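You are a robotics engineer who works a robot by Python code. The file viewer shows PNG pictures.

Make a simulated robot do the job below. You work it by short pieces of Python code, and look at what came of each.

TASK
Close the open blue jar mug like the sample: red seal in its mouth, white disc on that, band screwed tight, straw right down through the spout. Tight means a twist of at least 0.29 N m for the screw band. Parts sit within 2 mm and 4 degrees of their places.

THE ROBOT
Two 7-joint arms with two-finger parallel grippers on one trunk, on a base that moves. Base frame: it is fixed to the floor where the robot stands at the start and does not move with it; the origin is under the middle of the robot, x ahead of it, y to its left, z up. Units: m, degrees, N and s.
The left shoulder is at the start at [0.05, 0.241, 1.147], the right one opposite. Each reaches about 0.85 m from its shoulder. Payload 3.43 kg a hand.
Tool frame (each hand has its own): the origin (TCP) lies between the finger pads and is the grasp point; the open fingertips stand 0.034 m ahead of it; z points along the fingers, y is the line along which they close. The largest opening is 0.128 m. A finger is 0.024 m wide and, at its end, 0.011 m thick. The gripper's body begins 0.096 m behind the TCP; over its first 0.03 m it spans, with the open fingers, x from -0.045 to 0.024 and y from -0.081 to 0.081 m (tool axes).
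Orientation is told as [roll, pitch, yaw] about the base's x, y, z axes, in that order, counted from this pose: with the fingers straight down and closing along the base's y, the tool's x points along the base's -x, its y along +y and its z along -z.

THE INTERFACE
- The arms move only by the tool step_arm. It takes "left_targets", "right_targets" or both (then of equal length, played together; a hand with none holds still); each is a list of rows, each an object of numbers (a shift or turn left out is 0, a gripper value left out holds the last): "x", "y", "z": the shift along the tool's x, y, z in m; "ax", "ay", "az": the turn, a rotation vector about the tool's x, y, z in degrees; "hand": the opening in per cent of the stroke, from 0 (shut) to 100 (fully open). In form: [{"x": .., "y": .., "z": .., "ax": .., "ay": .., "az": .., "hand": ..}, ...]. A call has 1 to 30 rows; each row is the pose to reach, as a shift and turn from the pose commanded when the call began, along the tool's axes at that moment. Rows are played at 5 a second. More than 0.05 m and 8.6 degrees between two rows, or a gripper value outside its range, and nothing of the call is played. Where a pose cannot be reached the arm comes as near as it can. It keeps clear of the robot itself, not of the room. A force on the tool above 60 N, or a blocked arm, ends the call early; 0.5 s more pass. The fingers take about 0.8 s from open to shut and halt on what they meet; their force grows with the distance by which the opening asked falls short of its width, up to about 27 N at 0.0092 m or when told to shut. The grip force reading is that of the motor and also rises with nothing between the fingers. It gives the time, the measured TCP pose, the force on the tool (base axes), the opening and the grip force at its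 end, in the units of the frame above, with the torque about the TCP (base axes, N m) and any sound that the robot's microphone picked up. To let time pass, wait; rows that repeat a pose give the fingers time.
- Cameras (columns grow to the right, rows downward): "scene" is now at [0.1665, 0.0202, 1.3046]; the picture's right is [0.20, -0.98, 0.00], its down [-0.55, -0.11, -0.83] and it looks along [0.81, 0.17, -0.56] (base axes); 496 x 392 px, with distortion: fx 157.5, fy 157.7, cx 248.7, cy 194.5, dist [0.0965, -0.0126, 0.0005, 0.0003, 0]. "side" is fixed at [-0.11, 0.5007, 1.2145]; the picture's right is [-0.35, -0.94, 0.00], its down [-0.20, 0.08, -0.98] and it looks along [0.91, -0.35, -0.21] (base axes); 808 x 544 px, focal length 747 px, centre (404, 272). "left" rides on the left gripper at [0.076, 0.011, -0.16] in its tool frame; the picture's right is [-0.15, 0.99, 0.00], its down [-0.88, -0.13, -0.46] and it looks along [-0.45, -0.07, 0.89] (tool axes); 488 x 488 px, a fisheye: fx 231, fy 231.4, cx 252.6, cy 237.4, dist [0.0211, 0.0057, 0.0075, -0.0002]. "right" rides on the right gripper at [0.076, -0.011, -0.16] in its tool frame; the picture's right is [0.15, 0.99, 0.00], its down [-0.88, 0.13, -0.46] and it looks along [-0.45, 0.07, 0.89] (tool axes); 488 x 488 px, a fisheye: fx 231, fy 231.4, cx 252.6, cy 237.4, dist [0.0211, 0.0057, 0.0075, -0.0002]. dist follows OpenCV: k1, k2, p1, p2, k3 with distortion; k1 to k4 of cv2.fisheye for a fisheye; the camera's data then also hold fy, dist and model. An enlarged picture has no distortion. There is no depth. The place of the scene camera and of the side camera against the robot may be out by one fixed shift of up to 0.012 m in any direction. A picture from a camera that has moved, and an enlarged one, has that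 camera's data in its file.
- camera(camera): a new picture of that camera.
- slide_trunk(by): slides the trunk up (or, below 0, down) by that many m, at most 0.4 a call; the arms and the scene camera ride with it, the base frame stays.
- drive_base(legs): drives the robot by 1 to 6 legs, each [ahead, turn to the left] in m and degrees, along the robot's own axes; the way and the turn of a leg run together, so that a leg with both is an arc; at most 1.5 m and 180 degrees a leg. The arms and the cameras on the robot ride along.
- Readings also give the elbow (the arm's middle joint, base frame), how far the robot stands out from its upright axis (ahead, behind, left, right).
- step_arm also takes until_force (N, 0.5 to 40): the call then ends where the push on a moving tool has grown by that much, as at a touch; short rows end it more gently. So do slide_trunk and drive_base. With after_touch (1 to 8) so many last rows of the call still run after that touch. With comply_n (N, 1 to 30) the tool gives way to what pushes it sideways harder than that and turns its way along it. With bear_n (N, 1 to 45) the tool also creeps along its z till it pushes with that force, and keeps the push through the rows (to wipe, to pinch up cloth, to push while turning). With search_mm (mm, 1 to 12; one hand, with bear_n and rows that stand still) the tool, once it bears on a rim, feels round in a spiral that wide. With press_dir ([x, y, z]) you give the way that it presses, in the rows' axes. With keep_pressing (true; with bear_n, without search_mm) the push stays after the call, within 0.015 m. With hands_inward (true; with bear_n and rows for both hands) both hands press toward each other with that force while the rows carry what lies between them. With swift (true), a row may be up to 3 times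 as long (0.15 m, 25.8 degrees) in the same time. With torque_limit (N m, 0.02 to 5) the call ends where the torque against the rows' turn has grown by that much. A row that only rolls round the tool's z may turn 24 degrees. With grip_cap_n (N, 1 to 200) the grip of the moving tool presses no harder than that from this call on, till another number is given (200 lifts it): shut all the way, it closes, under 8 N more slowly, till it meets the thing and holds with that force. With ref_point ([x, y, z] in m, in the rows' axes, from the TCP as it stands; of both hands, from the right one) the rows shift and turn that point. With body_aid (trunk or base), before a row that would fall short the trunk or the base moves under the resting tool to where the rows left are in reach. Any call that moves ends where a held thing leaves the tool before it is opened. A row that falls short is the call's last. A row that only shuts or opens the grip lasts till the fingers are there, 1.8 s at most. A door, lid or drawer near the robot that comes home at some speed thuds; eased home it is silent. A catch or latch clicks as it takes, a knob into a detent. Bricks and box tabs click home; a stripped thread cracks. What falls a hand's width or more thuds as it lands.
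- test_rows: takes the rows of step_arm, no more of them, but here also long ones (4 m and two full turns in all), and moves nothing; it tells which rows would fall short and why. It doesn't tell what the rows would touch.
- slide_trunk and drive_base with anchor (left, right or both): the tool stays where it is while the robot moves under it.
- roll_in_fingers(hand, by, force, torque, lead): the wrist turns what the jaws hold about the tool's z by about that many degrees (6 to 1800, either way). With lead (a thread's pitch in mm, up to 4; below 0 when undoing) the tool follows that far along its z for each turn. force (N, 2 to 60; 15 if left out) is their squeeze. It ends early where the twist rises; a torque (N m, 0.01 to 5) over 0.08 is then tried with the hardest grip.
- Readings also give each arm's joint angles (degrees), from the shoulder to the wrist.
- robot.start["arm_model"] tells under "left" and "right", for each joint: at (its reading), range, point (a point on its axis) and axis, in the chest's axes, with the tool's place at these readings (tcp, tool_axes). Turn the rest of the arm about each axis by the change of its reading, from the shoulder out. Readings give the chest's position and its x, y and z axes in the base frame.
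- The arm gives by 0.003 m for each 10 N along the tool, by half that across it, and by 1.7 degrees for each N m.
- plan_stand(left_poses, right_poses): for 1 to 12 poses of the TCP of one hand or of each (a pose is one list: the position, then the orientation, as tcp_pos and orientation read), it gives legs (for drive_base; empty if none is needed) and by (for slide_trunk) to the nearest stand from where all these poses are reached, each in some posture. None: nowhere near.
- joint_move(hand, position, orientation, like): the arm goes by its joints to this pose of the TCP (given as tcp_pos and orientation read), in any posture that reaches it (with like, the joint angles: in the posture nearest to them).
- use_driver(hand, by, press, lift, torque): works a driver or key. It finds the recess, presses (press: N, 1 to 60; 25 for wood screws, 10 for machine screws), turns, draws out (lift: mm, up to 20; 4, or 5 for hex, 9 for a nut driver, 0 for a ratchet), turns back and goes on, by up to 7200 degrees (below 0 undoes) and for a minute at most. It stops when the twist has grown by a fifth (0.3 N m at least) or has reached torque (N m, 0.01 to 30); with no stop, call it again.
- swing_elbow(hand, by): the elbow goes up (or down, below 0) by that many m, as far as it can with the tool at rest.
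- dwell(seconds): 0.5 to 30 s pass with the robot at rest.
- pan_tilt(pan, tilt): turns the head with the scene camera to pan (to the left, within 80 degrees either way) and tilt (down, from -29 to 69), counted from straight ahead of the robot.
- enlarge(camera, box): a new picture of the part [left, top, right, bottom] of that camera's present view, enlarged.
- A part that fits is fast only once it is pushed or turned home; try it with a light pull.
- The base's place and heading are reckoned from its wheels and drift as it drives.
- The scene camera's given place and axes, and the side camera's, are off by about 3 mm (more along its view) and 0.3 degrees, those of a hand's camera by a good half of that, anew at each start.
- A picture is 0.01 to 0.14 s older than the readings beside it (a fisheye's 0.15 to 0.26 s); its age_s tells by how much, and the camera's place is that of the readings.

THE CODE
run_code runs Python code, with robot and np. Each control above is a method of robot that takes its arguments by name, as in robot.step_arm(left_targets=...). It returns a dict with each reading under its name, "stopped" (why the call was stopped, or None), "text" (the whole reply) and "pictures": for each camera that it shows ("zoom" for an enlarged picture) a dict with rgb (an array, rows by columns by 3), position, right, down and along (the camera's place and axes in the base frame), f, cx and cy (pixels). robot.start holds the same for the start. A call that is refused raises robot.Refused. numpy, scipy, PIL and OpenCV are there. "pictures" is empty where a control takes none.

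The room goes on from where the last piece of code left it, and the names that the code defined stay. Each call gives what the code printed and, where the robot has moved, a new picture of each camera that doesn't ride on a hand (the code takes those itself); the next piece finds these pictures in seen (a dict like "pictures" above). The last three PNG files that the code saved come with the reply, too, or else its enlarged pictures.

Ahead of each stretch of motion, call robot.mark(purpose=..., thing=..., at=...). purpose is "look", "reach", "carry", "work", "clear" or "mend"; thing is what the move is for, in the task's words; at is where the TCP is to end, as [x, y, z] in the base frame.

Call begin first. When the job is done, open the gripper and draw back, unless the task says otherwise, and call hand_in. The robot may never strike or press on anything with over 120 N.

Request:
begin()

```text
The code runs in /workdir/runs/start0.
clock: 0.0
left_tcp_pos: [0.3888, 0.21, 1.2357]
left_orientation: [0.0, 0.0, 0.0]
left_ft_force: [0.2, -0.3, -0.4]
left_wrist_torque: [-0.02, -0.02, 0.0]
left_grip_width: 0.1279
left_finger_force: 0.0
left_joint angles: [137.4, 38.8, -95.1, 87.3, -52.3, 115.2, -124.5]
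left_elbow: [0.224, 0.4192, 1.3349]
right_tcp_pos: [0.3393, -0.1528, 1.1121]
right_orientation: [0.0, -0.1, 0.0]
right_ft_force: [0.5, 0.0, -0.1]
right_wrist_torque: [0.02, 0.02, -0.01]
right_grip_width: 0.1282
right_finger_force: 0.1
right_joint angles: [103.1, 38.0, -64.3, 114.4, -64.5, 115.2, -95.4]
right_elbow: [0.2969, -0.4202, 1.2126]
trunk travel left (down, up): [-0.318, 0.083]
robot x, y, heading: [-0.0009, -0.0014, 0.2]
stands out: [0.435, 0.28, 0.485, 0.486]
chest position: [-0.0009, -0.0005, 1.1465]
chest axes: [[1.0, 0.0, 0.0], [0.0, 1.0, 0.0], [0.0, 0.0, 1.0]]
head pan, tilt: [11.8, 33.9]
at 0 s; pictures: scene, side
```

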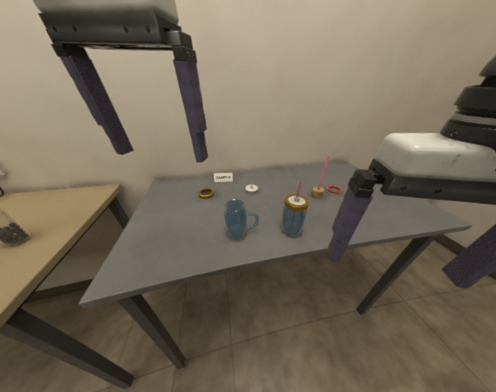

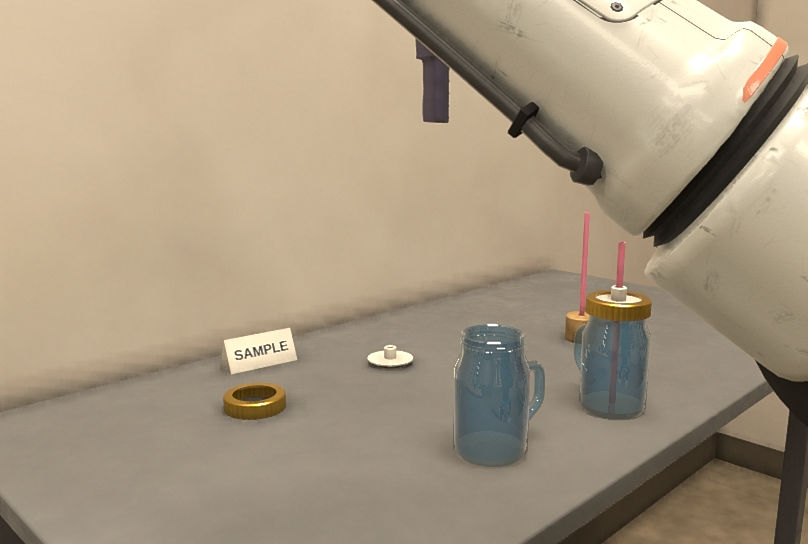

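```python
import json
from PIL import Image
s=robot.start
for k,v in s.items():
    if k not in('pictures','text'): print(k,v)
for k,p in s['pictures'].items():
    print(k,{a:(b if a!='rgb' else b.shape) for a,b in p.items()})
def save(p,n): Image.fromarray(np.asarray(p['rgb']).astype(np.uint8)).save(n)
z1=robot.enlarge(camera='scene',box=[185,140,365,260])
print(z1['text'])
z1=z1['pictures']['zoom']; save(z1,'z1.png')
print({a:(b if a!='rgb' else b.shape) for a,b in z1.items()})
```

```text
stopped None
clock 0.0
left_tcp_pos [0.3888, 0.21, 1.2357]
left_orientation [0.0, 0.0, 0.0]
left_ft_force [0.2, -0.3, -0.4]
left_wrist_torque [-0.02, -0.02, 0.0]
left_grip_width 0.1279
left_finger_force 0.0
left_joint angles [137.4, 38.8, -95.1, 87.3, -52.3, 115.2, -124.5]
left_elbow [0.224, 0.4192, 1.3349]
right_tcp_pos [0.3393, -0.1528, 1.1121]
right_orientation [0.0, -0.1, 0.0]
right_ft_force [0.5, 0.0, -0.1]
right_wrist_torque [0.02, 0.02, -0.01]
right_grip_width 0.1282
right_finger_force 0.1
right_joint angles [103.1, 38.0, -64.3, 114.4, -64.5, 115.2, -95.4]
right_elbow [0.2969, -0.4202, 1.2126]
trunk travel left (down, up) [-0.318, 0.083]
robot x, y, heading [-0.0009, -0.0014, 0.2]
stands out [0.435, 0.28, 0.485, 0.486]
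chest position [-0.0009, -0.0005, 1.1465]
chest axes [[1.0, 0.0, 0.0], [0.0, 1.0, 0.0], [0.0, 0.0, 1.0]]
head pan, tilt [11.8, 33.9]
arm_model {'left': {'at': [137.36, 38.79, -95.13, 87.27, -52.28, 115.16, -124.54], 'range': [[-66.0, 170.0], [-23.0, 147.0], [-147.0, 147.0], [2.0, 144.0], [-164.0, 164.0], [-115.0, 115.0], [-172.0, 172.0]], 'point': [[0.05, 0.1767, 0.0], [0.05, 0.2411, 0.0], [0.0991, 0.2994, 0.0533], [0.2234, 0.4198, 0.1857], [0.2828, 0.3615, 0.2376], [0.3874, 0.2094, 0.3244], [0.3874, 0.2094, 0.2694]], 'axis': [[0.0, -1.0, 0.0], [-0.7357, 0.0, 0.6774], [-0.528, -0.6265, -0.5734], [0.6947, 0.0697, -0.7159], [-0.513, 0.7456, -0.4252], [0.8238, 0.5669, 0.0001], [-0.0001, 0.0, 1.0]], 'slides': [False, False, False, False, False, False, False], 'tcp': [0.3875, 0.2094, 0.0884], 'tool_axes': [[-1.0, 0.0001, -0.0001], [0.0001, 1.0, 0.0], [0.0001, 0.0, -1.0]]}, 'right': {'at': [103.13, 37.97, -64.27, 114.41, -64.49, 115.16, -95.36], 'range': [[-66.0, 170.0], [-23.0, 147.0], [-147.0, 147.0], [2.0, 144.0], [-164.0, 164.0], [-115.0, 115.0], [-172.0, 172.0]], 'point': [[0.05, -0.1768, 0.0], [0.05, -0.2412, 0.0], [0.1214, -0.2984, 0.0167], [0.2968, -0.4177, 0.0665], [0.3226, -0.3365, 0.1151], [0.3398, -0.1527, 0.202], [0.3398, -0.1527, 0.147]], 'axis': [[0.0, -1.0, 0.0], [0.2271, 0.0, -0.9739], [0.7677, -0.6153, 0.179], [-0.4648, -0.3423, 0.8166], [0.0845, 0.9009, 0.4257], [-0.9956, 0.0934, -0.0001], [0.0002, 0.0006, -1.0]], 'slides': [False, False, False, False, False, False, False], 'tcp': [0.3398, -0.1526, -0.034], 'tool_axes': [[-1.0, 0.0, -0.0002], [0.0, 1.0, 0.0006], [0.0002, 0.0006, -1.0]]}}
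scene {'position': array([0.1665, 0.0202, 1.3046]), 'right': array([ 0.2046, -0.9789,  0.    ]), 'down': array([-0.5453, -0.114 , -0.8304]), 'along': array([ 0.8129,  0.1699, -0.5571]), 'f': 157.5, 'cx': 248.7, 'cy': 194.5, 'fy': 157.7, 'dist': array([ 0.0965, -0.0126,  0.0005,  0.0003,  0.    ]), 'model': 'radial', 'age_s': 0.054, 'rgb': (392, 496, 3)}
right {'position': array([ 0.2629, -0.1637,  1.2727]), 'right': array([-1.462e-01,  9.892e-01,  1.000e-04]), 'down': array([0.8802, 0.13  , 0.4565]), 'along': array([ 0.4515,  0.0669, -0.8897]), 'f': 231.0, 'cx': 252.6, 'cy': 237.4, 'fy': 231.4, 'dist': array([ 0.0211,  0.0057,  0.0075, -0.0002]), 'model': 'fisheye', 'age_s': 0.185, 'rgb': (488, 488, 3)}
left {'position': array([0.3116, 0.2201, 1.3951]), 'right': array([0.1463, 0.9892, 0.0016]), 'down': array([ 0.8806, -0.131 ,  0.4555]), 'along': array([ 0.4508, -0.0652, -0.8903]), 'f': 231.0, 'cx': 252.6, 'cy': 237.4, 'fy': 231.4, 'dist': array([ 0.0211,  0.0057,  0.0075, -0.0002]), 'model': 'fisheye', 'age_s': 0.171, 'rgb': (488, 488, 3)}
side {'position': array([-0.11  ,  0.5007,  1.2145]), 'right': array([-0.3546, -0.935 ,  0.    ]), 'down': array([-0.2   ,  0.0759, -0.9769]), 'along': array([ 0.9134, -0.3464, -0.2139]), 'f': 747.3, 'cx': 404.0, 'cy': 272.0, 'age_s': 0.116, 'rgb': (544, 808, 3)}
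2.85 times; it has an f, cx and cy of its own
{'position': array([0.1665, 0.0202, 1.3046]), 'right': array([ 0.2046, -0.9789,  0.    ]), 'down': array([-0.5453, -0.114 , -0.8304]), 'along': array([ 0.8129,  0.1699, -0.5571]), 'f': 449.0, 'cx': 178.9, 'cy': 179.0, 'age_s': 0.054, 'rgb': (388, 496, 3)}
at 0 s; pictures: z1.png
```

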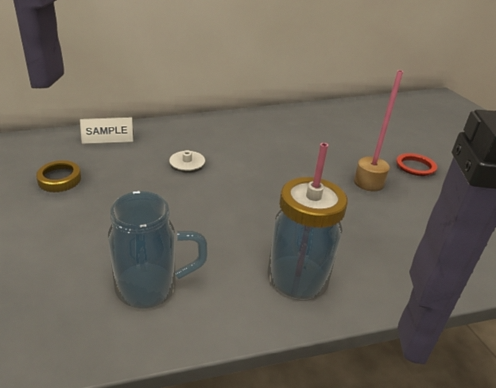

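```python
def zoom(cam,box,name=None):
    r=robot.enlarge(camera=cam,box=[int(b) for b in box]); p=r['pictures']['zoom']
    if name: save(p,name)
    return p
def cam(c,name=None):
    p=robot.camera(camera=c)['pictures'][c]
    if name: save(p,name)
    return p
L0=cam('left','l.png');R0=cam('right','r.png')
zs=zoom('side',[430,190,680,480],'zs.png')
```

```text
at 0 s; pictures: l.png, r.png, zs.png
```

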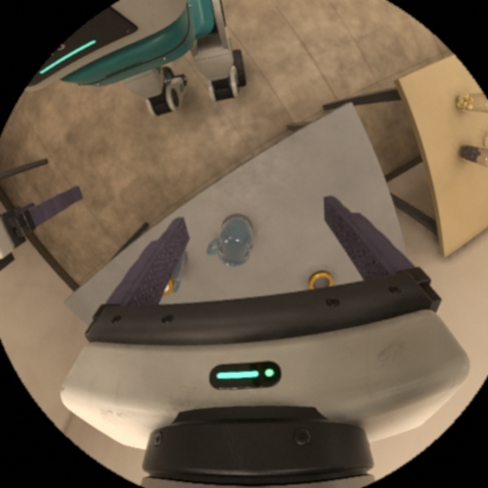

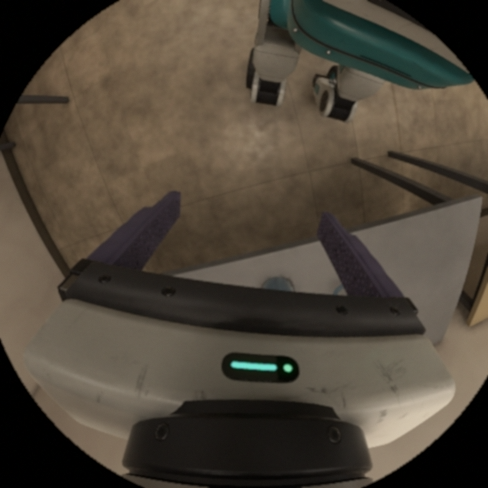

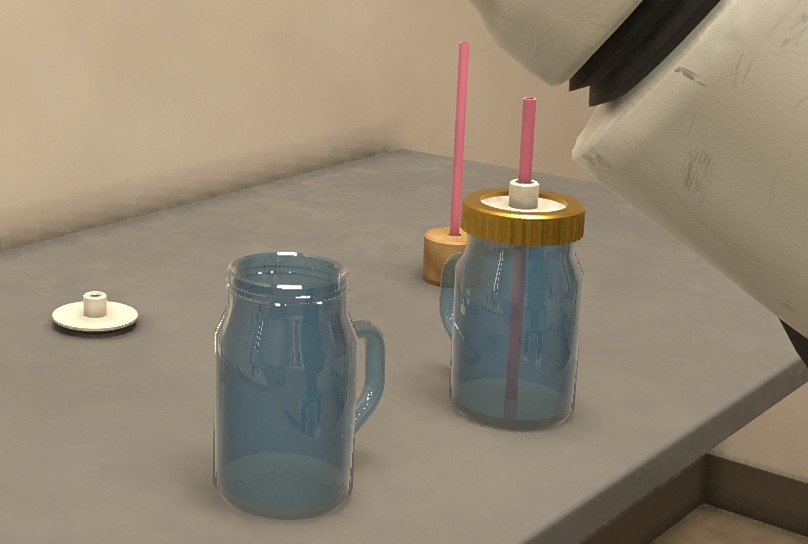

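```python
a=zoom('side',[430,305,565,395],'a.png')
b=zoom('side',[550,235,685,325],'b.png')
c=zoom('side',[323,310,458,400],'c.png')
for p in(a,b,c): print(p['f'],p['cx'],p['cy'],p['rgb'].shape)
```

```text
4472.8 -155.6 -194.8 (544, 808, 3)
4472.8 -873.8 224.1 (544, 808, 3)
4472.8 484.8 -224.8 (544, 808, 3)
at 0 s; pictures: a.png, b.png, c.png
```

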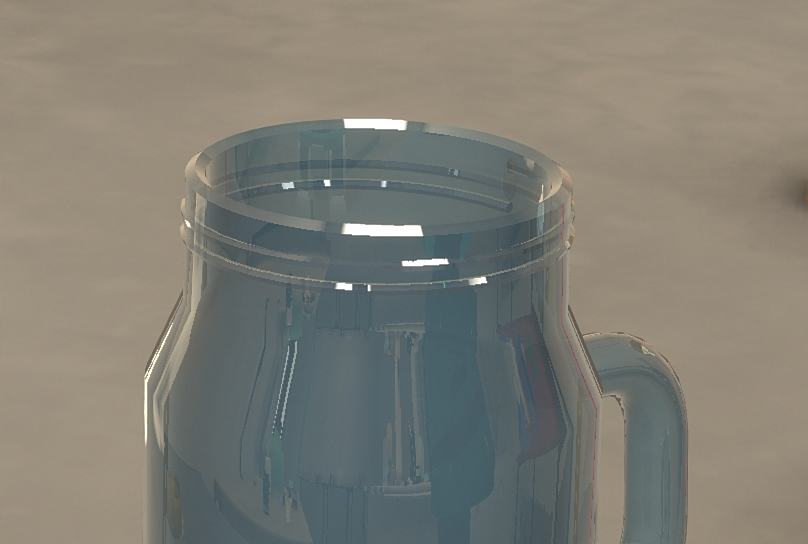

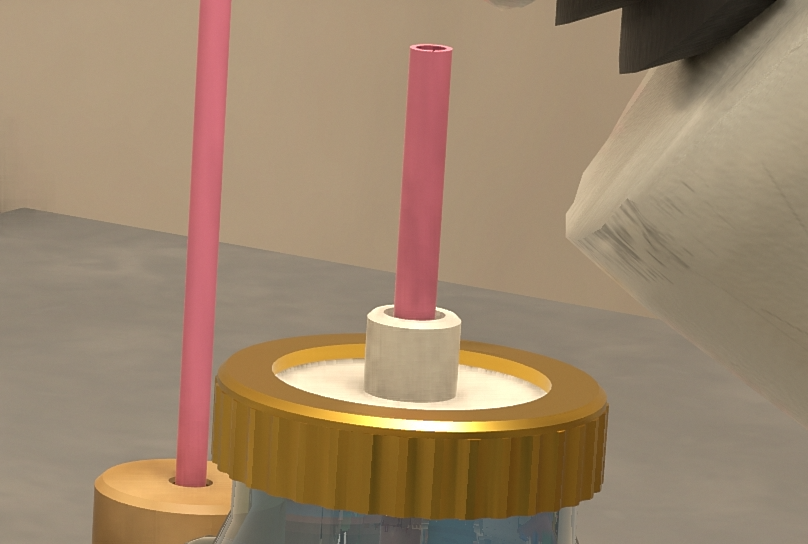

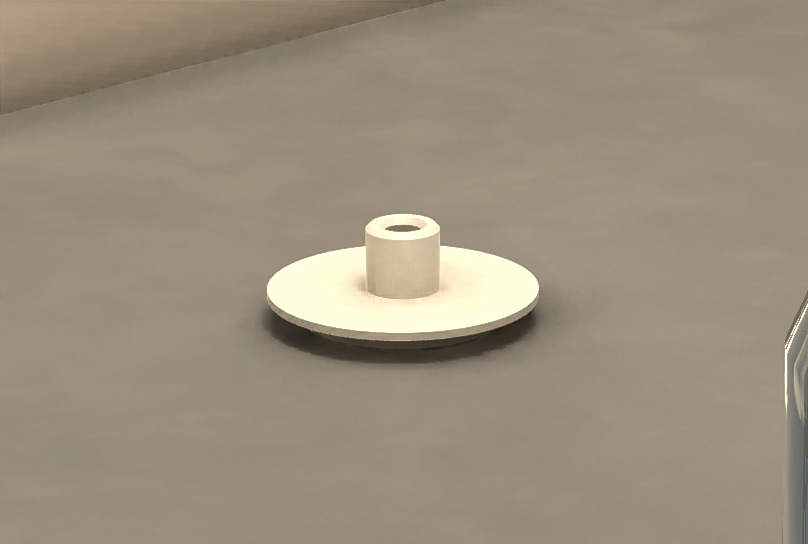

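```python
d=zoom('side',[187,355,322,445],'a.png')
e=zoom('scene',[300,150,360,205],'b.png')
f_=zoom('scene',[200,180,283,245],'c.png')
for p in(d,e,f_): print(p['f'],p['cx'],p['cy'],p['rgb'].shape)
```

```text
4472.8 1298.8 -494.1 (544, 808, 3)
1128.8 -315.5 313.5 (388, 496, 3)
948.4 290.4 87.1 (388, 496, 3)
at 0 s; pictures: a.png, b.png, c.png
```

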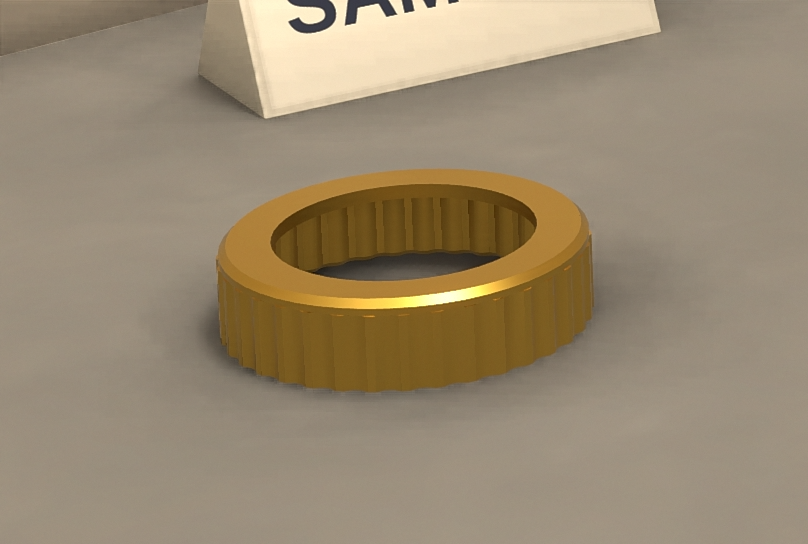

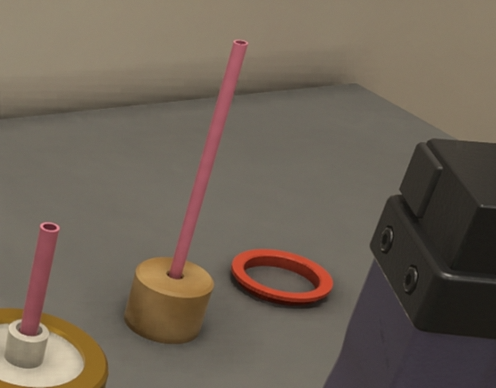

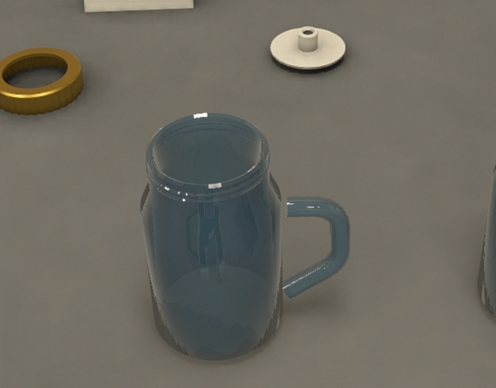

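```python
import cv2
from scipy.spatial.transform import Rotation as Rot
from scipy.optimize import least_squares
np.set_printoptions(precision=4,suppress=True,linewidth=150)
def Rm(p): return np.array([p['right'],p['down'],p['along']])
def ray(p,u,v):
    K=np.array([[p['f'],0,p['cx']],[0,p.get('fy',p['f']),p['cy']],[0,0,1.]])
    pt=np.array([[[u,v]]],float)
    if p.get('model')=='fisheye': x,y=cv2.fisheye.undistortPoints(pt,K,np.array(p['dist'],float))[0,0]
    elif p.get('model')=='radial': x,y=cv2.undistortPoints(pt,K,np.array(p['dist'],float))[0,0]
    else: x,y=(u-p['cx'])/p['f'],(v-p['cy'])/p['f']
    d=Rm(p).T@np.array([x,y,1]); return np.array(p['position']),d/np.linalg.norm(d)
def proj(p,X):
    X=np.atleast_2d(X); c=(X-np.array(p['position']))@Rm(p).T
    K=np.array([[p['f'],0,p['cx']],[0,p.get('fy',p['f']),p['cy']],[0,0,1.]])
    if p.get('model')=='fisheye': return cv2.fisheye.projectPoints(c.reshape(-1,1,3),np.zeros(3),np.zeros(3),K,np.array(p['dist'],float))[0][:,0]
    if p.get('model')=='radial': return cv2.projectPoints(c.reshape(-1,1,3),np.zeros(3),np.zeros(3),K,np.array(p['dist'],float))[0][:,0]
    return c[:,:2]/c[:,2:]*p['f']+[p['cx'],p['cy']]
def tri(*obs):
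    A=np.zeros((3,3));B=np.zeros(3);rs=[ray(*o) for o in obs]
    for o,d in rs:
        M=np.eye(3)-np.outer(d,d);A+=M;B+=M@o
    X=np.linalg.solve(A,B)
    return X,np.array([np.linalg.norm(np.cross(X-o,d)) for o,d in rs])
def onz(p,u,v,z):
    o,d=ray(p,u,v); return o+d*(z-o[2])/d[2]
print('spout',tri((c,402.5,224),(f_,308,32)))
print('mouth',tri((a,377.5,177),(f_,207.5,150)))
print('s straw',tri((b,431,47.5),(e,49.5,227)))
print('straw',tri((zs,464,43),(e,240,42)))
print('holder hole',tri((b,191,481),(e,176,274)))
print('band',tri((d,404,232),(f_,34,69)))
lz=zoom('left',[190,195,350,310],'a.png')
print({k:v for k,v in lz.items() if k!='rgb'})
```

```text
spout (array([0.8734, 0.1511, 0.8769]), array([0.0034, 0.0034]))
mouth (array([0.5597, 0.1481, 0.9851]), array([0.002, 0.002]))
s straw (array([ 0.6144, -0.0482,  1.0617]), array([0.0028, 0.0028]))
straw (array([ 0.8712, -0.1737,  1.0593]), array([0.0044, 0.0044]))
holder hole (array([ 0.8764, -0.1769,  0.8929]), array([0.0046, 0.0046]))
band (array([0.7748, 0.3656, 0.8719]), array([0.0036, 0.0036]))
{'position': array([0.3116, 0.2201, 1.3951]), 'right': array([0.1463, 0.9892, 0.0016]), 'down': array([ 0.8806, -0.131 ,  0.4555]), 'along': array([ 0.4508, -0.0652, -0.8903]), 'f': 652.0, 'cx': 186.6, 'cy': 195.6, 'age_s': 0.171}
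at 0 s; pictures: a.png
```

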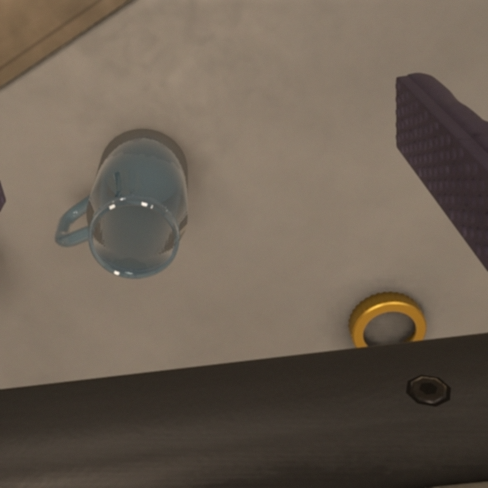

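```python
S0=s['pictures']['scene'];D0=s['pictures']['side']
print('mouth3',tri((a,377.5,177),(f_,207.5,150),(lz,134.5,238)), tri((a,377.5,177),(lz,134.5,238)), tri((f_,207.5,150),(lz,134.5,238)))
zt=0.853
for n,(u,v) in dict(nl=(79,302),fl=(155,178),fr=(338,159),nr=(471,227)).items(): print(n,onz(S0,u,v,zt))
for n,(u,v) in dict(legl=(180,367),legr=(361,314),other=(127,387)).items(): print(n,onz(S0,u,v,0))
print('corner L cam',onz(L0,352,103,zt),onz(R0,481,197,zt),tri((L0,352,103),(R0,481,197),(S0,79,302)))
print('other table',onz(L0,396,80,zt),onz(L0,443,255,zt),onz(S0,121,185,zt))
print('seal',onz(e,282,274,zt+0.008), np.linalg.norm(onz(e,232,266,zt+.008)-onz(e,333,284,zt+.008)))
print('wheels',onz(L0,160,108,0.02),onz(L0,225,95,0.02),onz(R0,265,100,0.02),onz(R0,340,117,0.02))
print('handle',tri((a,655,420),(f_,340,225)), tri((f_,340,225),(lz,62,238)))
Image.fromarray(S0['rgb']).resize((992,784),Image.LANCZOS).save('a.png')
```

```text
mouth3 (array([0.552 , 0.1484, 0.9873]), array([0.0028, 0.0051, 0.0046])) (array([0.5489, 0.1497, 0.9862]), array([0.0026, 0.0026])) (array([0.5445, 0.1467, 0.9964]), array([0.0035, 0.0035]))
nl [0.2839 0.4656 0.853 ]
fl [0.8833 0.7332 0.853 ]
fr [ 1.4212 -0.3917  0.853 ]
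nr [ 0.7846 -0.668   0.853 ]
legl [0.3427 0.4403 0.    ]
legr [ 0.8139 -0.6166  0.    ]
other [ 0.2393  0.6638 -0.    ]
corner L cam [0.2728 0.4608 0.853 ] [0.2691 0.4477 0.853 ] (array([0.275 , 0.4599, 0.852 ]), array([0.0025, 0.0084, 0.0095]))
other table [0.2113 0.5898 0.853 ] [0.7546 0.8379 0.853 ] [0.7753 0.8454 0.853 ]
seal [ 0.9564 -0.269   0.861 ] 0.06877053937960347
wheels [ 0.0841 -0.2942  0.02  ] [0.0984 0.0973 0.02  ] [ 0.11  -0.122  0.02 ] [0.1134 0.2883 0.02  ]
handle (array([0.5825, 0.0765, 0.9231]), array([0.0022, 0.0022])) (array([0.5707, 0.0774, 0.934 ]), array([0.0024, 0.0024]))
at 0 s; pictures: a.png
```

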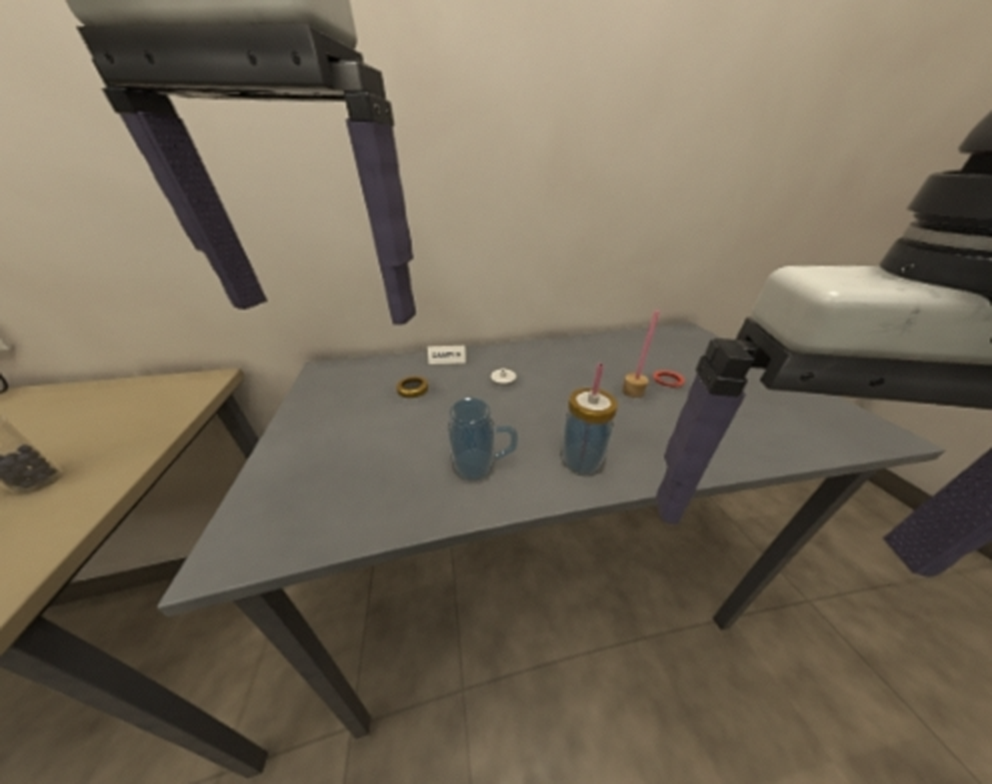

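```python
Image.fromarray(L0['rgb']).resize((976,976),Image.LANCZOS).save('a.png')
Image.fromarray(R0['rgb']).resize((976,976),Image.LANCZOS).save('b.png')
r=robot.plan_stand(left_poses=[[0.865,0.151,0.897,0,0,24],[0.767,0.366,0.89,0,0,24],[0.552,0.148,1.02,0,0,24],[0.552,0.148,1.08,0,0,24]],
 right_poses=[[0.948,-0.269,0.89,0,0,24],[0.868,-0.177,1.055,0,0,24],[0.552,0.148,1.02,0,0,60],[0.552,0.148,1.22,0,0,60]])
print(r['text'])
```

```text
legs: None
by: None
at 0 s; pictures: scene, side, a.png, b.png
```

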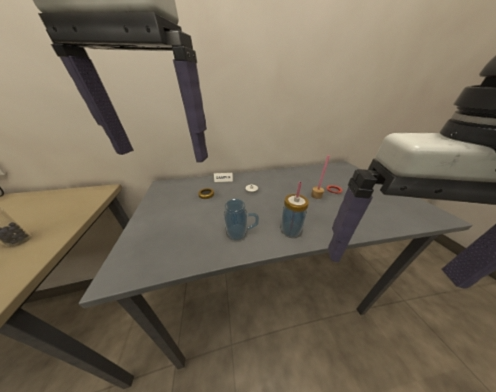

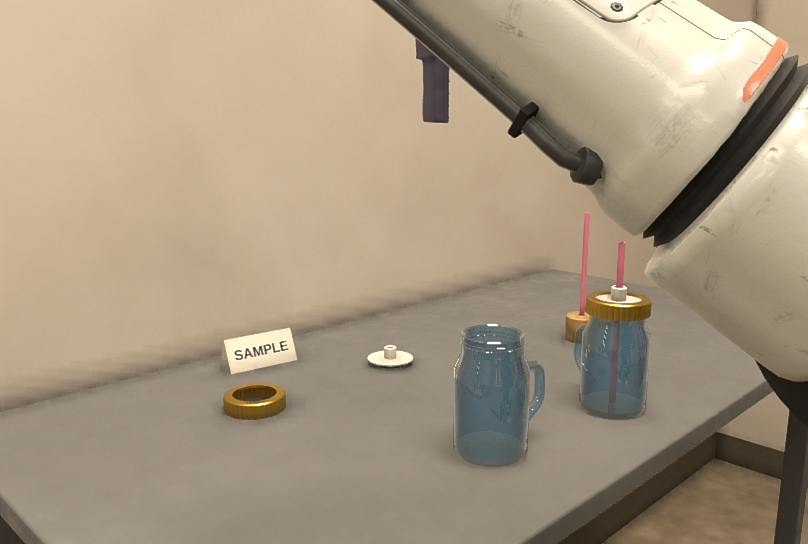

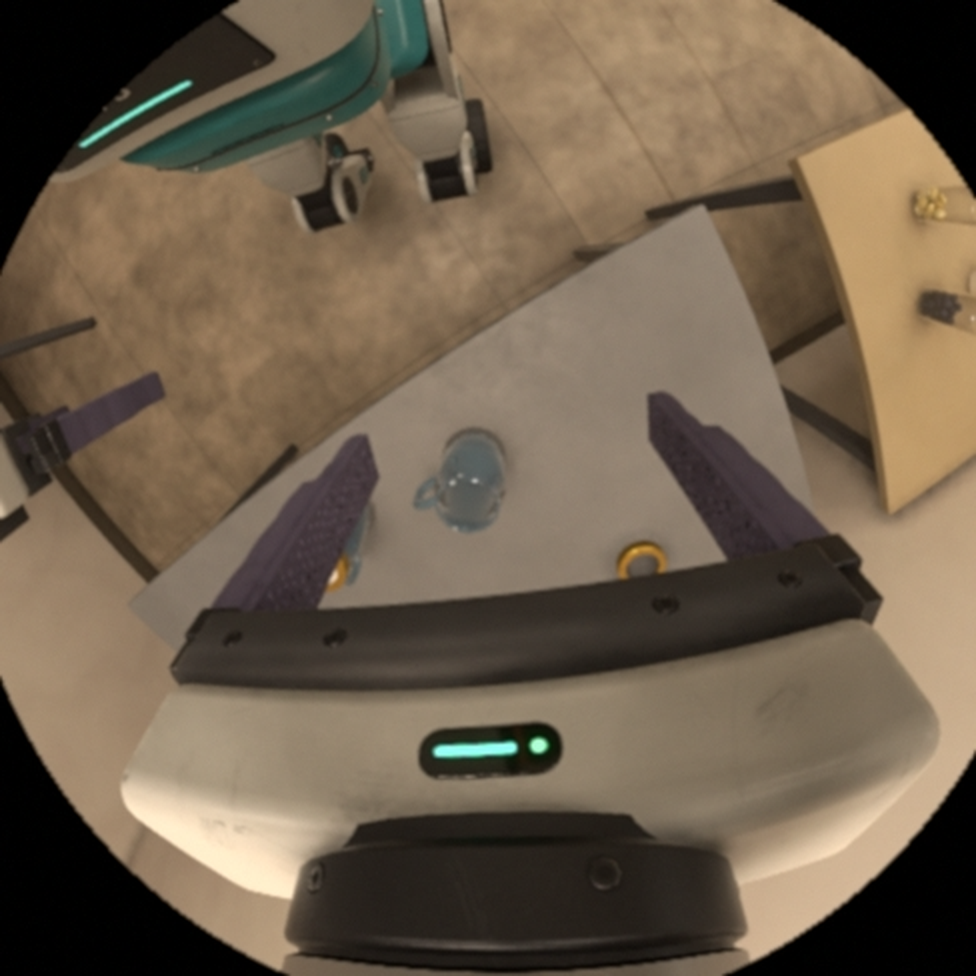

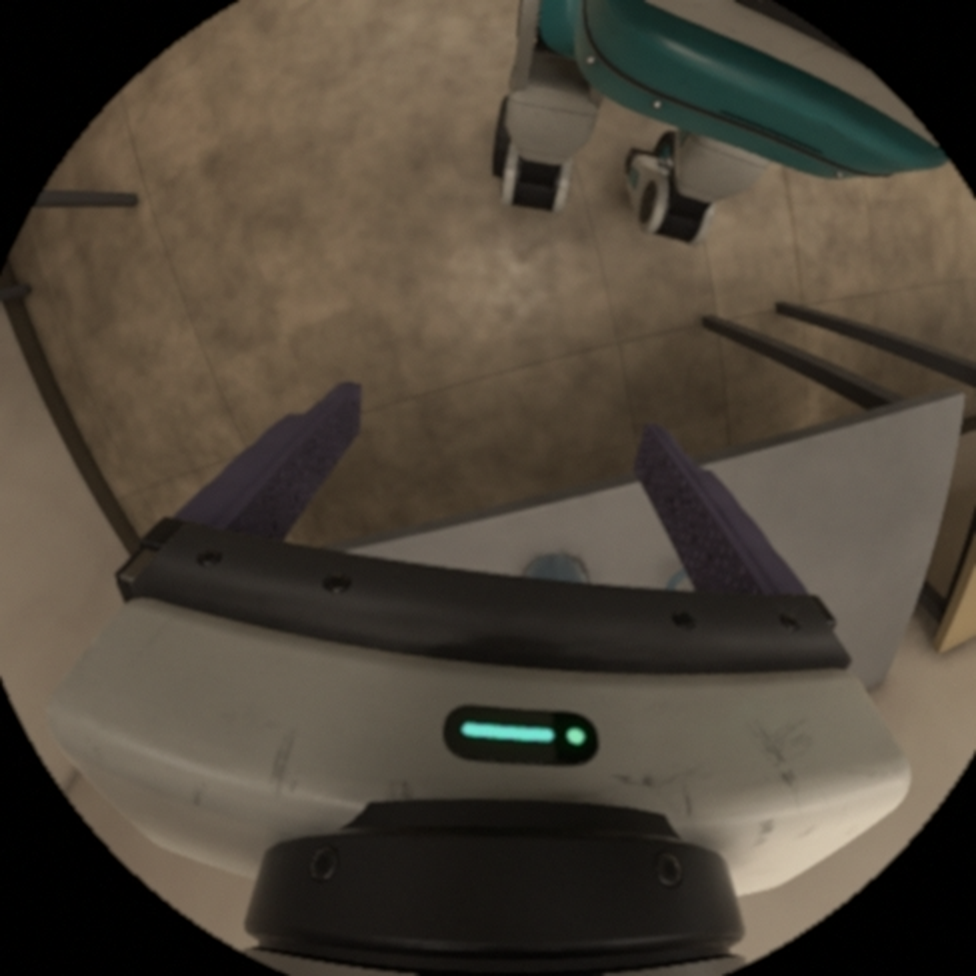

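```python
for uv in [(122,158),(160,168),(200,171),(260,157),(330,128),(385,95),(60,182)]:
    print('L',onz(L0,uv[0]/2,uv[1]/2,0.853),onz(L0,uv[0]/2,uv[1]/2,1.0))
for uv in [(585,75),(620,112),(700,140),(780,163),(850,177),(900,174),(945,160)]:
    print('R',onz(R0,uv[0]/2,uv[1]/2,0.853),onz(R0,uv[0]/2,uv[1]/2,1.0))
print(tri((L0,450/2,187/2),(R0,683/2,225/2)),tri((L0,322/2,217/2),(R0,535/2,197/2)))
print(tri((L0,331/2,118/2),(R0,840/2,174/2)),tri((L0,197/2,168/2),(R0,657/2,104/2)))
AM=s['arm_model']
RD=np.diag([-1.,1,-1])
def ori2R(o): return Rot.from_euler('xyz',o,degrees=True).as_matrix()@RD
def R2ori(R): return Rot.from_matrix(R@RD).as_euler('xyz',degrees=True)
def rodr(ax,t):
    K=np.array([[0,-ax[2],ax[1]],[ax[2],0,-ax[0]],[-ax[1],ax[0],0]]);return np.eye(3)+np.sin(t)*K+(1-np.cos(t))*K@K
def fk(h,q,full=False):
    m=AM[h];R=np.eye(3);t=np.zeros(3);pts=[];axs=[]
    for i in range(7):
        p=np.array(m['point'][i]);ax=np.array(m['axis'][i]);ax=ax/np.linalg.norm(ax)
        pts.append(R@p+t);axs.append(R@ax)
        Ri=rodr(ax,np.radians(q[i]-m['at'][i]))
        t=R@(p-Ri@p)+t;R=R@Ri
    P=R@np.array(m['tcp'])+t;RR=R@np.array(m['tool_axes']).T
    return (P,RR,np.array(pts),np.array(axs)) if full else (P,RR)
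def ik(h,P,R,q0=None,it=80):
    m=AM[h];q=np.array(m['at'] if q0 is None else q0,float);lo,hi=np.array(m['range']).T
    for k in range(it):
        p,r,pts,axs=fk(h,q,True)
        e=np.r_[P-p,0.3*Rot.from_matrix(R@r.T).as_rotvec()]
        J=np.vstack([np.cross(axs,p-pts).T,0.3*axs.T])
        w=np.ones(7)
        for _ in range(2):
            Jw=J*w;Ji=Jw.T@np.linalg.inv(Jw@Jw.T+1e-4*np.eye(6))
            x=(q-(lo+hi)/2)/((hi-lo)/2)
            dq=Ji@e+(np.eye(7)-Ji@Jw)@(-0.15*x**5*w)*(k<it-10)
            w=np.where(((q>=hi)&(dq>0))|((q<=lo)&(dq<0)),0,w)
        dq=np.degrees(dq);dq*=min(1,15/max(1e-9,np.abs(dq).max()))
        q=np.clip(q+dq,lo,hi)
    return q,np.linalg.norm(e),np.minimum(q-lo,hi-q).min()
def Rz(a): return Rot.from_euler('z',a,degrees=True).as_matrix()
def chk(base,cz,h,P,o,q0=None):
    Rb=Rz(base[2]);return ik(h,Rb.T@(np.array(P)-[base[0],base[1],cz]),Rb.T@ori2R(o),q0)
T=Rz(24)
for u,v,hd,cz in [(0.26,-0.25,24,1.1465),(0.26,-0.25,24,1.2)]:
    bp=T@[u,v,0];base=[bp[0],bp[1],hd];print(base,cz)
    for n,h,P,o in [('disc','left',[0.865,0.151,0.897],[0,0,10]),('band','left',[0.767,0.366,0.89],[0,0,24]),('mugL','left',[0.552,0.148,1.02],[0,0,24]),('mugL hi','left',[0.552,0.148,1.08],[0,0,24]),
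       ('seal','right',[0.948,-0.269,0.89],[0,0,24]),('straw','right',[0.868,-0.177,1.055],[0,0,24]),('mugR','right',[0.552,0.148,1.02],[0,0,60]),('mugR hi','right',[0.552,0.148,1.23],[0,0,60]),('mugR hi t','right',[0.552,0.148,1.21],[0,-45,70])]:
        q,er,mg=chk(base,cz,h,P,o);print(n,q.round(0),round(er,4),round(mg))
```

```text
L [ 0.0426 -0.2554  0.853 ] [ 0.1156 -0.1265  1.    ]
L [ 0.084  -0.1933  0.853 ] [ 0.1457 -0.0812  1.    ]
L [ 0.1129 -0.1319  0.853 ] [ 0.1668 -0.0364  1.    ]
L [ 0.1266 -0.0447  0.853 ] [0.1768 0.0271 1.    ]
L [0.1203 0.0483 0.853 ] [0.1722 0.0949 1.    ]
L [0.0984 0.1176 0.853 ] [0.1562 0.1454 1.    ]
L [ 0.0211 -0.3874  0.853 ] [ 0.0999 -0.2227  1.    ]
R [ 0.0879 -0.1208  0.853 ] [ 0.1492 -0.1358  1.    ]
R [ 0.1156 -0.0857  0.853 ] [ 0.1672 -0.113   1.    ]
R [ 0.1206 -0.0098  0.853 ] [ 0.1705 -0.0637  1.    ]
R [0.1144 0.0744 0.853 ] [ 0.1664 -0.009   1.    ]
R [0.0962 0.1591 0.853 ] [0.1546 0.0461 1.    ]
R [0.0645 0.2263 0.853 ] [0.134  0.0897 1.    ]
R [0.0178 0.2925 0.853 ] [0.1036 0.1327 1.    ]
(array([0.1524, 0.1364, 0.4454]), array([0.0058, 0.0058])) (array([ 0.1573, -0.129 ,  0.4513]), array([0.0013, 0.0013]))
(array([0.1377, 0.0788, 0.9426]), array([0.004, 0.004])) (array([ 0.1373, -0.0779,  0.9421]), array([0.0034, 0.0034]))
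[np.float64(0.33920597975602634), np.float64(-0.1226348372109422), 24] 1.1465
disc [  91.    1.  -96.   45.  -85.   87. -151.] 0.0 21
band [  91.   34.  -96.   63.  -87.   86. -151.] 0.0 21
mugL [118.  47. -95. 131. -66.  90. -97.] 0.0 13
mugL hi [ 126.   46.  -92.  125.  -56.   95. -100.] 0.0 19
seal [  89.   60.  -92.   87.  -90.   87. -153.] 0.0 19
straw [ 116.   50. -100.   96.  -72.   99. -134.] 0.0 16
mugR [ 115.  -15.  -92.   82.  -65.   86. -120.] 0.0 8
mugR hi [ 139.  -21.  -85.   48.  -45.  108. -137.] 0.0 2
mugR hi t [ 132.    4.  -75.  108.  -87.   73. -110.] 0.0 27
[np.float64(0.33920597975602634), np.float64(-0.1226348372109422), 24] 1.2
disc [  85.    0.  -96.   43.  -89.   83. -151.] 0.0 21
band [  85.   33.  -95.   61.  -90.   81. -152.] 0.0 20
mugL [109.  48. -97. 135. -76.  86. -95.] 0.0 9
mugL hi [119.  47. -94. 131. -64.  90. -97.] 0.0 13
seal [  81.   59.  -91.   86.  -94.   81. -153.] 0.0 19
straw [ 109.   52.  -98.  100.  -78.   95. -132.] 0.0 20
mugR [ 107.  -16.  -94.   84.  -72.   83. -118.] 0.0 7
mugR hi [ 133.  -17.  -86.   61.  -49.  100. -132.] 0.0 6
mugR hi t [ 128.    4.  -80.  115.  -94.   70. -102.] 0.0 27
at 0 s; pictures: none, as the robot has not moved
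```

```python
ST=dict(s)
def upd(r):
    ST.update({k:v for k,v in r.items() if k not in('pictures',)}); return r
def pose(h): return np.array(ST[h+'_tcp_pos'],float),ori2R(ST[h+'_orientation'])
def row(P0,R0,P,R,hand=None):
    d=R0.T@(np.array(P)-P0);w=Rot.from_matrix(R0.T@R).as_rotvec(degrees=True)
    r=dict(x=float(d[0]),y=float(d[1]),z=float(d[2]),ax=float(w[0]),ay=float(w[1]),az=float(w[2]))
    if hand is not None: r['hand']=float(hand)
    return r
def test(h,lst):
    P0,R0_=pose(h)
    return robot.test_rows(**{h+'_targets':[row(P0,R0_,P,ori2R(o) if np.ndim(o)==1 else o) for P,o in lst]})['text']
bp=T@[0.26,-0.24,0];base=[bp[0],bp[1],24];dz=0.05
def rel(P,o): return (T.T@(np.array(P)-[base[0],base[1],dz]),T.T@ori2R(o))
for n,h,P,o in [('disc','left',[0.865,0.151,0.897],[0,0,10]),('disc hi','left',[0.865,0.151,1.0],[0,0,10]),('band','left',[0.767,0.366,0.89],[0,0,24]),('mugL','left',[0.552,0.148,1.02],[0,0,10]),('mugL hi','left',[0.552,0.148,1.08],[0,0,10]),
   ('holdL','left',[0.552,0.148,0.91],[0,-60,-60]),
   ('seal','right',[0.948,-0.269,0.89],[0,0,24]),('straw','right',[0.868,-0.177,1.055],[0,0,24]),('mugR','right',[0.552,0.148,1.02],[0,0,60]),('mugR','right',[0.552,0.148,1.0],[0,0,0]),('mugR','right',[0.552,0.148,1.0],[0,0,120]),('mugR','right',[0.552,0.148,1.10],[0,0,60]),('mugR hi','right',[0.552,0.148,1.23],[0,0,60]),('mugR hi t','right',[0.552,0.148,1.21],[0,-45,70]),('mugR lo t','right',[0.552,0.148,1.05],[0,-45,70]),('straw t','right',[0.868,-0.177,1.05],[0,-45,24])]:
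    print(n,o,rel(P,o)[0],test(h,[rel(P,o)]),chk(base,1.1465+dz,h,P,o))
```

```text
disc [0, 0, 10] [0.5916 0.0261 0.847 ] every row is in reach (array([  85.246 ,   -1.6954,  -95.2964,   40.5022,  -89.1697,   83.0364, -151.6312]), np.float64(2.9446744857145676e-16), np.float64(20.368810412081558))
disc hi [0, 0, 10] [0.5916 0.0261 0.95  ] every row is in reach (array([  96.1573,   -1.1074,  -95.2667,   41.8713,  -81.8831,   91.0008, -151.2325]), np.float64(2.7161241892650787e-16), np.float64(20.76751215499428))
band [0, 0, 24] [0.5896 0.2624 0.84  ] every row is in reach (array([  85.2403,   32.3835,  -95.3384,   61.5779,  -89.7899,   81.1478, -150.6322]), np.float64(2.49462146248383e-16), np.float64(21.367788723622027))
mugL [0, 0, 10] [0.3045 0.1507 0.97  ] every row is in reach (array([ 109.5541,   45.6236,  -96.6758,  133.7522,  -75.0313,   86.019 , -107.1925]), np.float64(1.4245611227614653e-16), np.float64(10.247826855941241))
mugL hi [0, 0, 10] [0.3045 0.1507 1.03  ] every row is in reach (array([ 118.2471,   45.233 ,  -93.3041,  129.7681,  -64.0029,   90.318 , -109.9724]), np.float64(2.0156975115378203e-16), np.float64(14.231917838904394))
holdL [0, -60, -60] [0.3045 0.1507 0.86  ] left hand would fall short: row 1 (row 1: joint 4, 7 at its end (1 is at the shoulder); short by 0.15 m and 38.0 degrees; another posture of the arm reaches the last pose; with body_aid the robot looks for a place from which the rows are in reach) (array([  97.7708,   69.0105, -147.    ,  124.8263, -164.    ,  -18.4624, -147.0385]), np.float64(0.04478872513236306), np.float64(0.0))
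seal [0, 0, 24] [ 0.4966 -0.3913  0.84  ] every row is in reach (array([  81.7194,   60.1052,  -90.9768,   85.1013,  -93.4445,   81.5299, -154.7172]), np.float64(1.468058147748169e-16), np.float64(17.282763059827886))
straw [0, 0, 24] [ 0.461  -0.2747  1.005 ] every row is in reach (array([ 109.0307,   53.2265,  -98.0513,   99.9351,  -77.5891,   95.2034, -133.5292]), np.float64(9.439840734929291e-17), np.float64(19.796609686752447))
mugR [0, 0, 60] [0.3045 0.1507 0.97  ] every row is in reach (array([ 108.1604,  -13.9542,  -94.1043,   86.7044,  -71.7832,   82.8061, -117.1364]), np.float64(1.578404969679189e-16), np.float64(9.045775097669301))
mugR [0, 0, 0] [0.3045 0.1507 0.95  ] every row is in reach (array([106.5086, -14.2657, -96.2042,  87.328 , -73.332 ,  80.7883, -56.6359]), np.float64(1.6102724350244707e-16), np.float64(8.734294265440367))
mugR [0, 0, 120] [0.3045 0.1507 0.95  ] right hand would fall short: row 1 (row 1: joint 7 at its end (1 is at the shoulder); short by 0.006 m and 2.0 degrees; another posture of the arm reaches the last pose; with body_aid the robot looks for a place from which the rows are in reach) (array([  97.3062,  -12.5768,  -88.9461,   88.2082,  -82.7341,   89.6352, -172.    ]), np.float64(0.01797308036700957), np.float64(0.0))
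mugR [0, 0, 60] [0.3045 0.1507 1.05  ] every row is in reach (array([ 118.9761,  -13.4013,  -90.2298,   81.6881,  -61.0852,   87.345 , -121.655 ]), np.float64(2.291383363452973e-16), np.float64(9.598678491075916))
mugR hi [0, 0, 60] [0.3045 0.1507 1.18  ] right hand would fall short: row 1 (row 1: the arm would meet the robot's body; short by 0.012 m and 1.0 degrees; no clear posture reaches the last pose from here; it does with the tool turned by [12.0, 9.0, 0.0] degrees about the base axes; with body_aid the robot looks for a place from which the rows are in reach) (array([ 133.4934,  -15.4427,  -85.8338,   63.6468,  -48.4917,  100.2559, -131.4198]), np.float64(1.9687930364178562e-16), np.float64(7.5573428555865))
mugR hi t [0, -45, 70] [0.3045 0.1507 1.16  ] right hand would fall short: row 1 (row 1: the arm would meet the robot's body; short by 0.091 m and 19.0 degrees; the last pose is in reach with the trunk moved by 0.05 m; with body_aid the robot looks for a place from which the rows are in reach) (array([ 128.2735,    5.5294,  -79.1708,  116.6433,  -93.5323,   70.0626, -102.9532]), np.float64(1.7905806469683047e-16), np.float64(27.356743115017323))
mugR lo t [0, -45, 70] [0.3045 0.1507 1.    ] every row is in reach (array([ 113.0232,   -1.638 ,  -97.52  ,  127.49  , -124.1206,   68.4162,  -82.8291]), np.float64(3.320575989502069e-16), np.float64(16.510017473144345))
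straw t [0, -45, 24] [ 0.461  -0.2747  1.    ] every row is in reach (array([  84.3805,   75.2874,  -78.8429,  139.8229, -127.7127,   75.8737, -111.9086]), np.float64(1.231082714815885e-16), np.float64(4.1770766917116475))
at 0 s; pictures: scene, side
```

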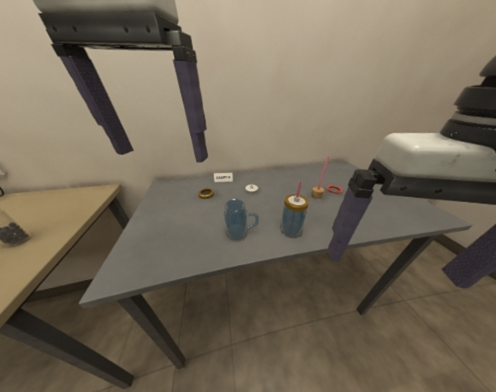

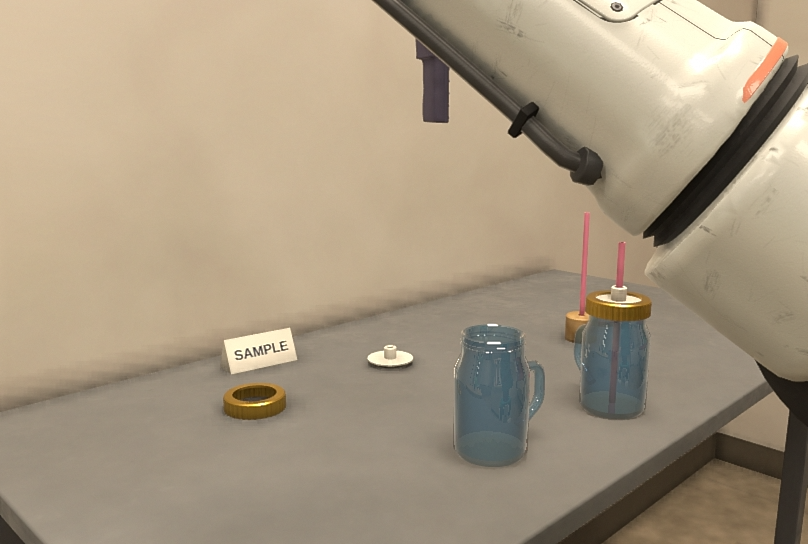

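```python
for pit,yaws in [(-65,(-40,-66,-90,-110)),(65,(140,114,90,70))]:
  for yw in yaws:
    o=[0,pit,yw];R=ori2R(o);P=np.array([0.552,0.148,0.915])-0.012*R[:,2]
    Pp=P-0.08*R[:,2]
    print(o,test('left',[rel([0.552,0.148,1.08],[0,0,24]),rel(Pp+[0,0,0.06],o),rel(Pp,o),rel(P,o)]))
for dz in (0.05,0.08):
  for o in ([0,0,24],[0,0,60],[0,0,90],[0,-20,60],[0,-20,90],[0,-30,114],[25,0,24],[40,0,24]):
    print(dz,o,test('right',[rel([0.75,0.0,1.22],o),rel([0.552,0.148,1.22],o),rel([0.552,0.148,1.05],o)]))
```

```text
[0, -65, -40] left hand would fall short: row 2, 3, 4 (row 2: joint 4 at its end (1 is at the shoulder); short by 0.085 m and 70.0 degrees; another posture of the arm reaches the last pose; with body_aid the robot looks for a place from which the rows are in reach)
[0, -65, -66] left hand would fall short: row 2, 3, 4 (row 2: joint 4 at its end (1 is at the shoulder); short by 0.077 m and 77.0 degrees; another posture of the arm reaches the last pose; with body_aid the robot looks for a place from which the rows are in reach)
[0, -65, -90] left hand would fall short: row 2, 3, 4 (row 2: joint 6, 7 at its end (1 is at the shoulder); short by 0.053 m and 60.0 degrees; another posture of the arm reaches the last pose; with body_aid the robot looks for a place from which the rows are in reach)
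[0, -65, -110] left hand would fall short: row 2, 3, 4 (row 2: joint 6, 7 at its end (1 is at the shoulder); short by 0.057 m and 75.0 degrees; another posture of the arm reaches the last pose; with body_aid the robot looks for a place from which the rows are in reach)
[0, 65, 140] every row is in reach
[0, 65, 114] every row is in reach
[0, 65, 90] every row is in reach
[0, 65, 70] every row is in reach
0.05 [0, 0, 24] right hand would fall short: row 2, 3 (row 2: the arm would meet the robot's body; short by 0.013 m and 0.0 degrees; another posture of the arm reaches the last pose; with body_aid the robot looks for a place from which the rows are in reach)
0.05 [0, 0, 60] right hand would fall short: row 2 (row 2: the arm would meet the robot's body; short by 0.015 m and 0.0 degrees; another posture of the arm reaches the last pose; with body_aid the robot looks for a place from which the rows are in reach)
0.05 [0, 0, 90] right hand would fall short: row 2, 3 (row 2: the arm would meet the robot's body; short by 0.012 m and 0.0 degrees; another posture of the arm reaches the last pose; with body_aid the robot looks for a place from which the rows are in reach)
0.05 [0, -20, 60] every row is in reach
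0.05 [0, -20, 90] every row is in reach
0.05 [0, -30, 114] right hand would fall short: row 1, 2 (row 1: joint 6, 7 at its end (1 is at the shoulder); short by 0.026 m and 19.0 degrees; another posture of the arm reaches the last pose; with body_aid the robot looks for a place from which the rows are in reach)
0.05 [25, 0, 24] every row is in reach
0.05 [40, 0, 24] every row is in reach
0.08 [0, 0, 24] right hand would fall short: row 2 (row 2: the arm would meet the robot's body; short by 0.006 m and 0.0 degrees; another posture of the arm reaches the last pose; with body_aid the robot looks for a place from which the rows are in reach)
0.08 [0, 0, 60] right hand would fall short: row 2 (row 2: the arm would meet the robot's body; short by 0.004 m and 0.0 degrees; another posture of the arm reaches the last pose; with body_aid the robot looks for a place from which the rows are in reach)
0.08 [0, 0, 90] right hand would fall short: row 2 (row 2: the arm would meet the robot's body; short by 0.003 m and 0.0 degrees; another posture of the arm reaches the last pose; with body_aid the robot looks for a place from which the rows are in reach)
0.08 [0, -20, 60] every row is in reach
0.08 [0, -20, 90] every row is in reach
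0.08 [0, -30, 114] right hand would fall short: row 1, 2 (row 1: joint 6, 7 at its end (1 is at the shoulder); short by 0.025 m and 19.0 degrees; another posture of the arm reaches the last pose; with body_aid the robot looks for a place from which the rows are in reach)
0.08 [25, 0, 24] every row is in reach
0.08 [40, 0, 24] every row is in reach
at 0 s; pictures: scene, side
```

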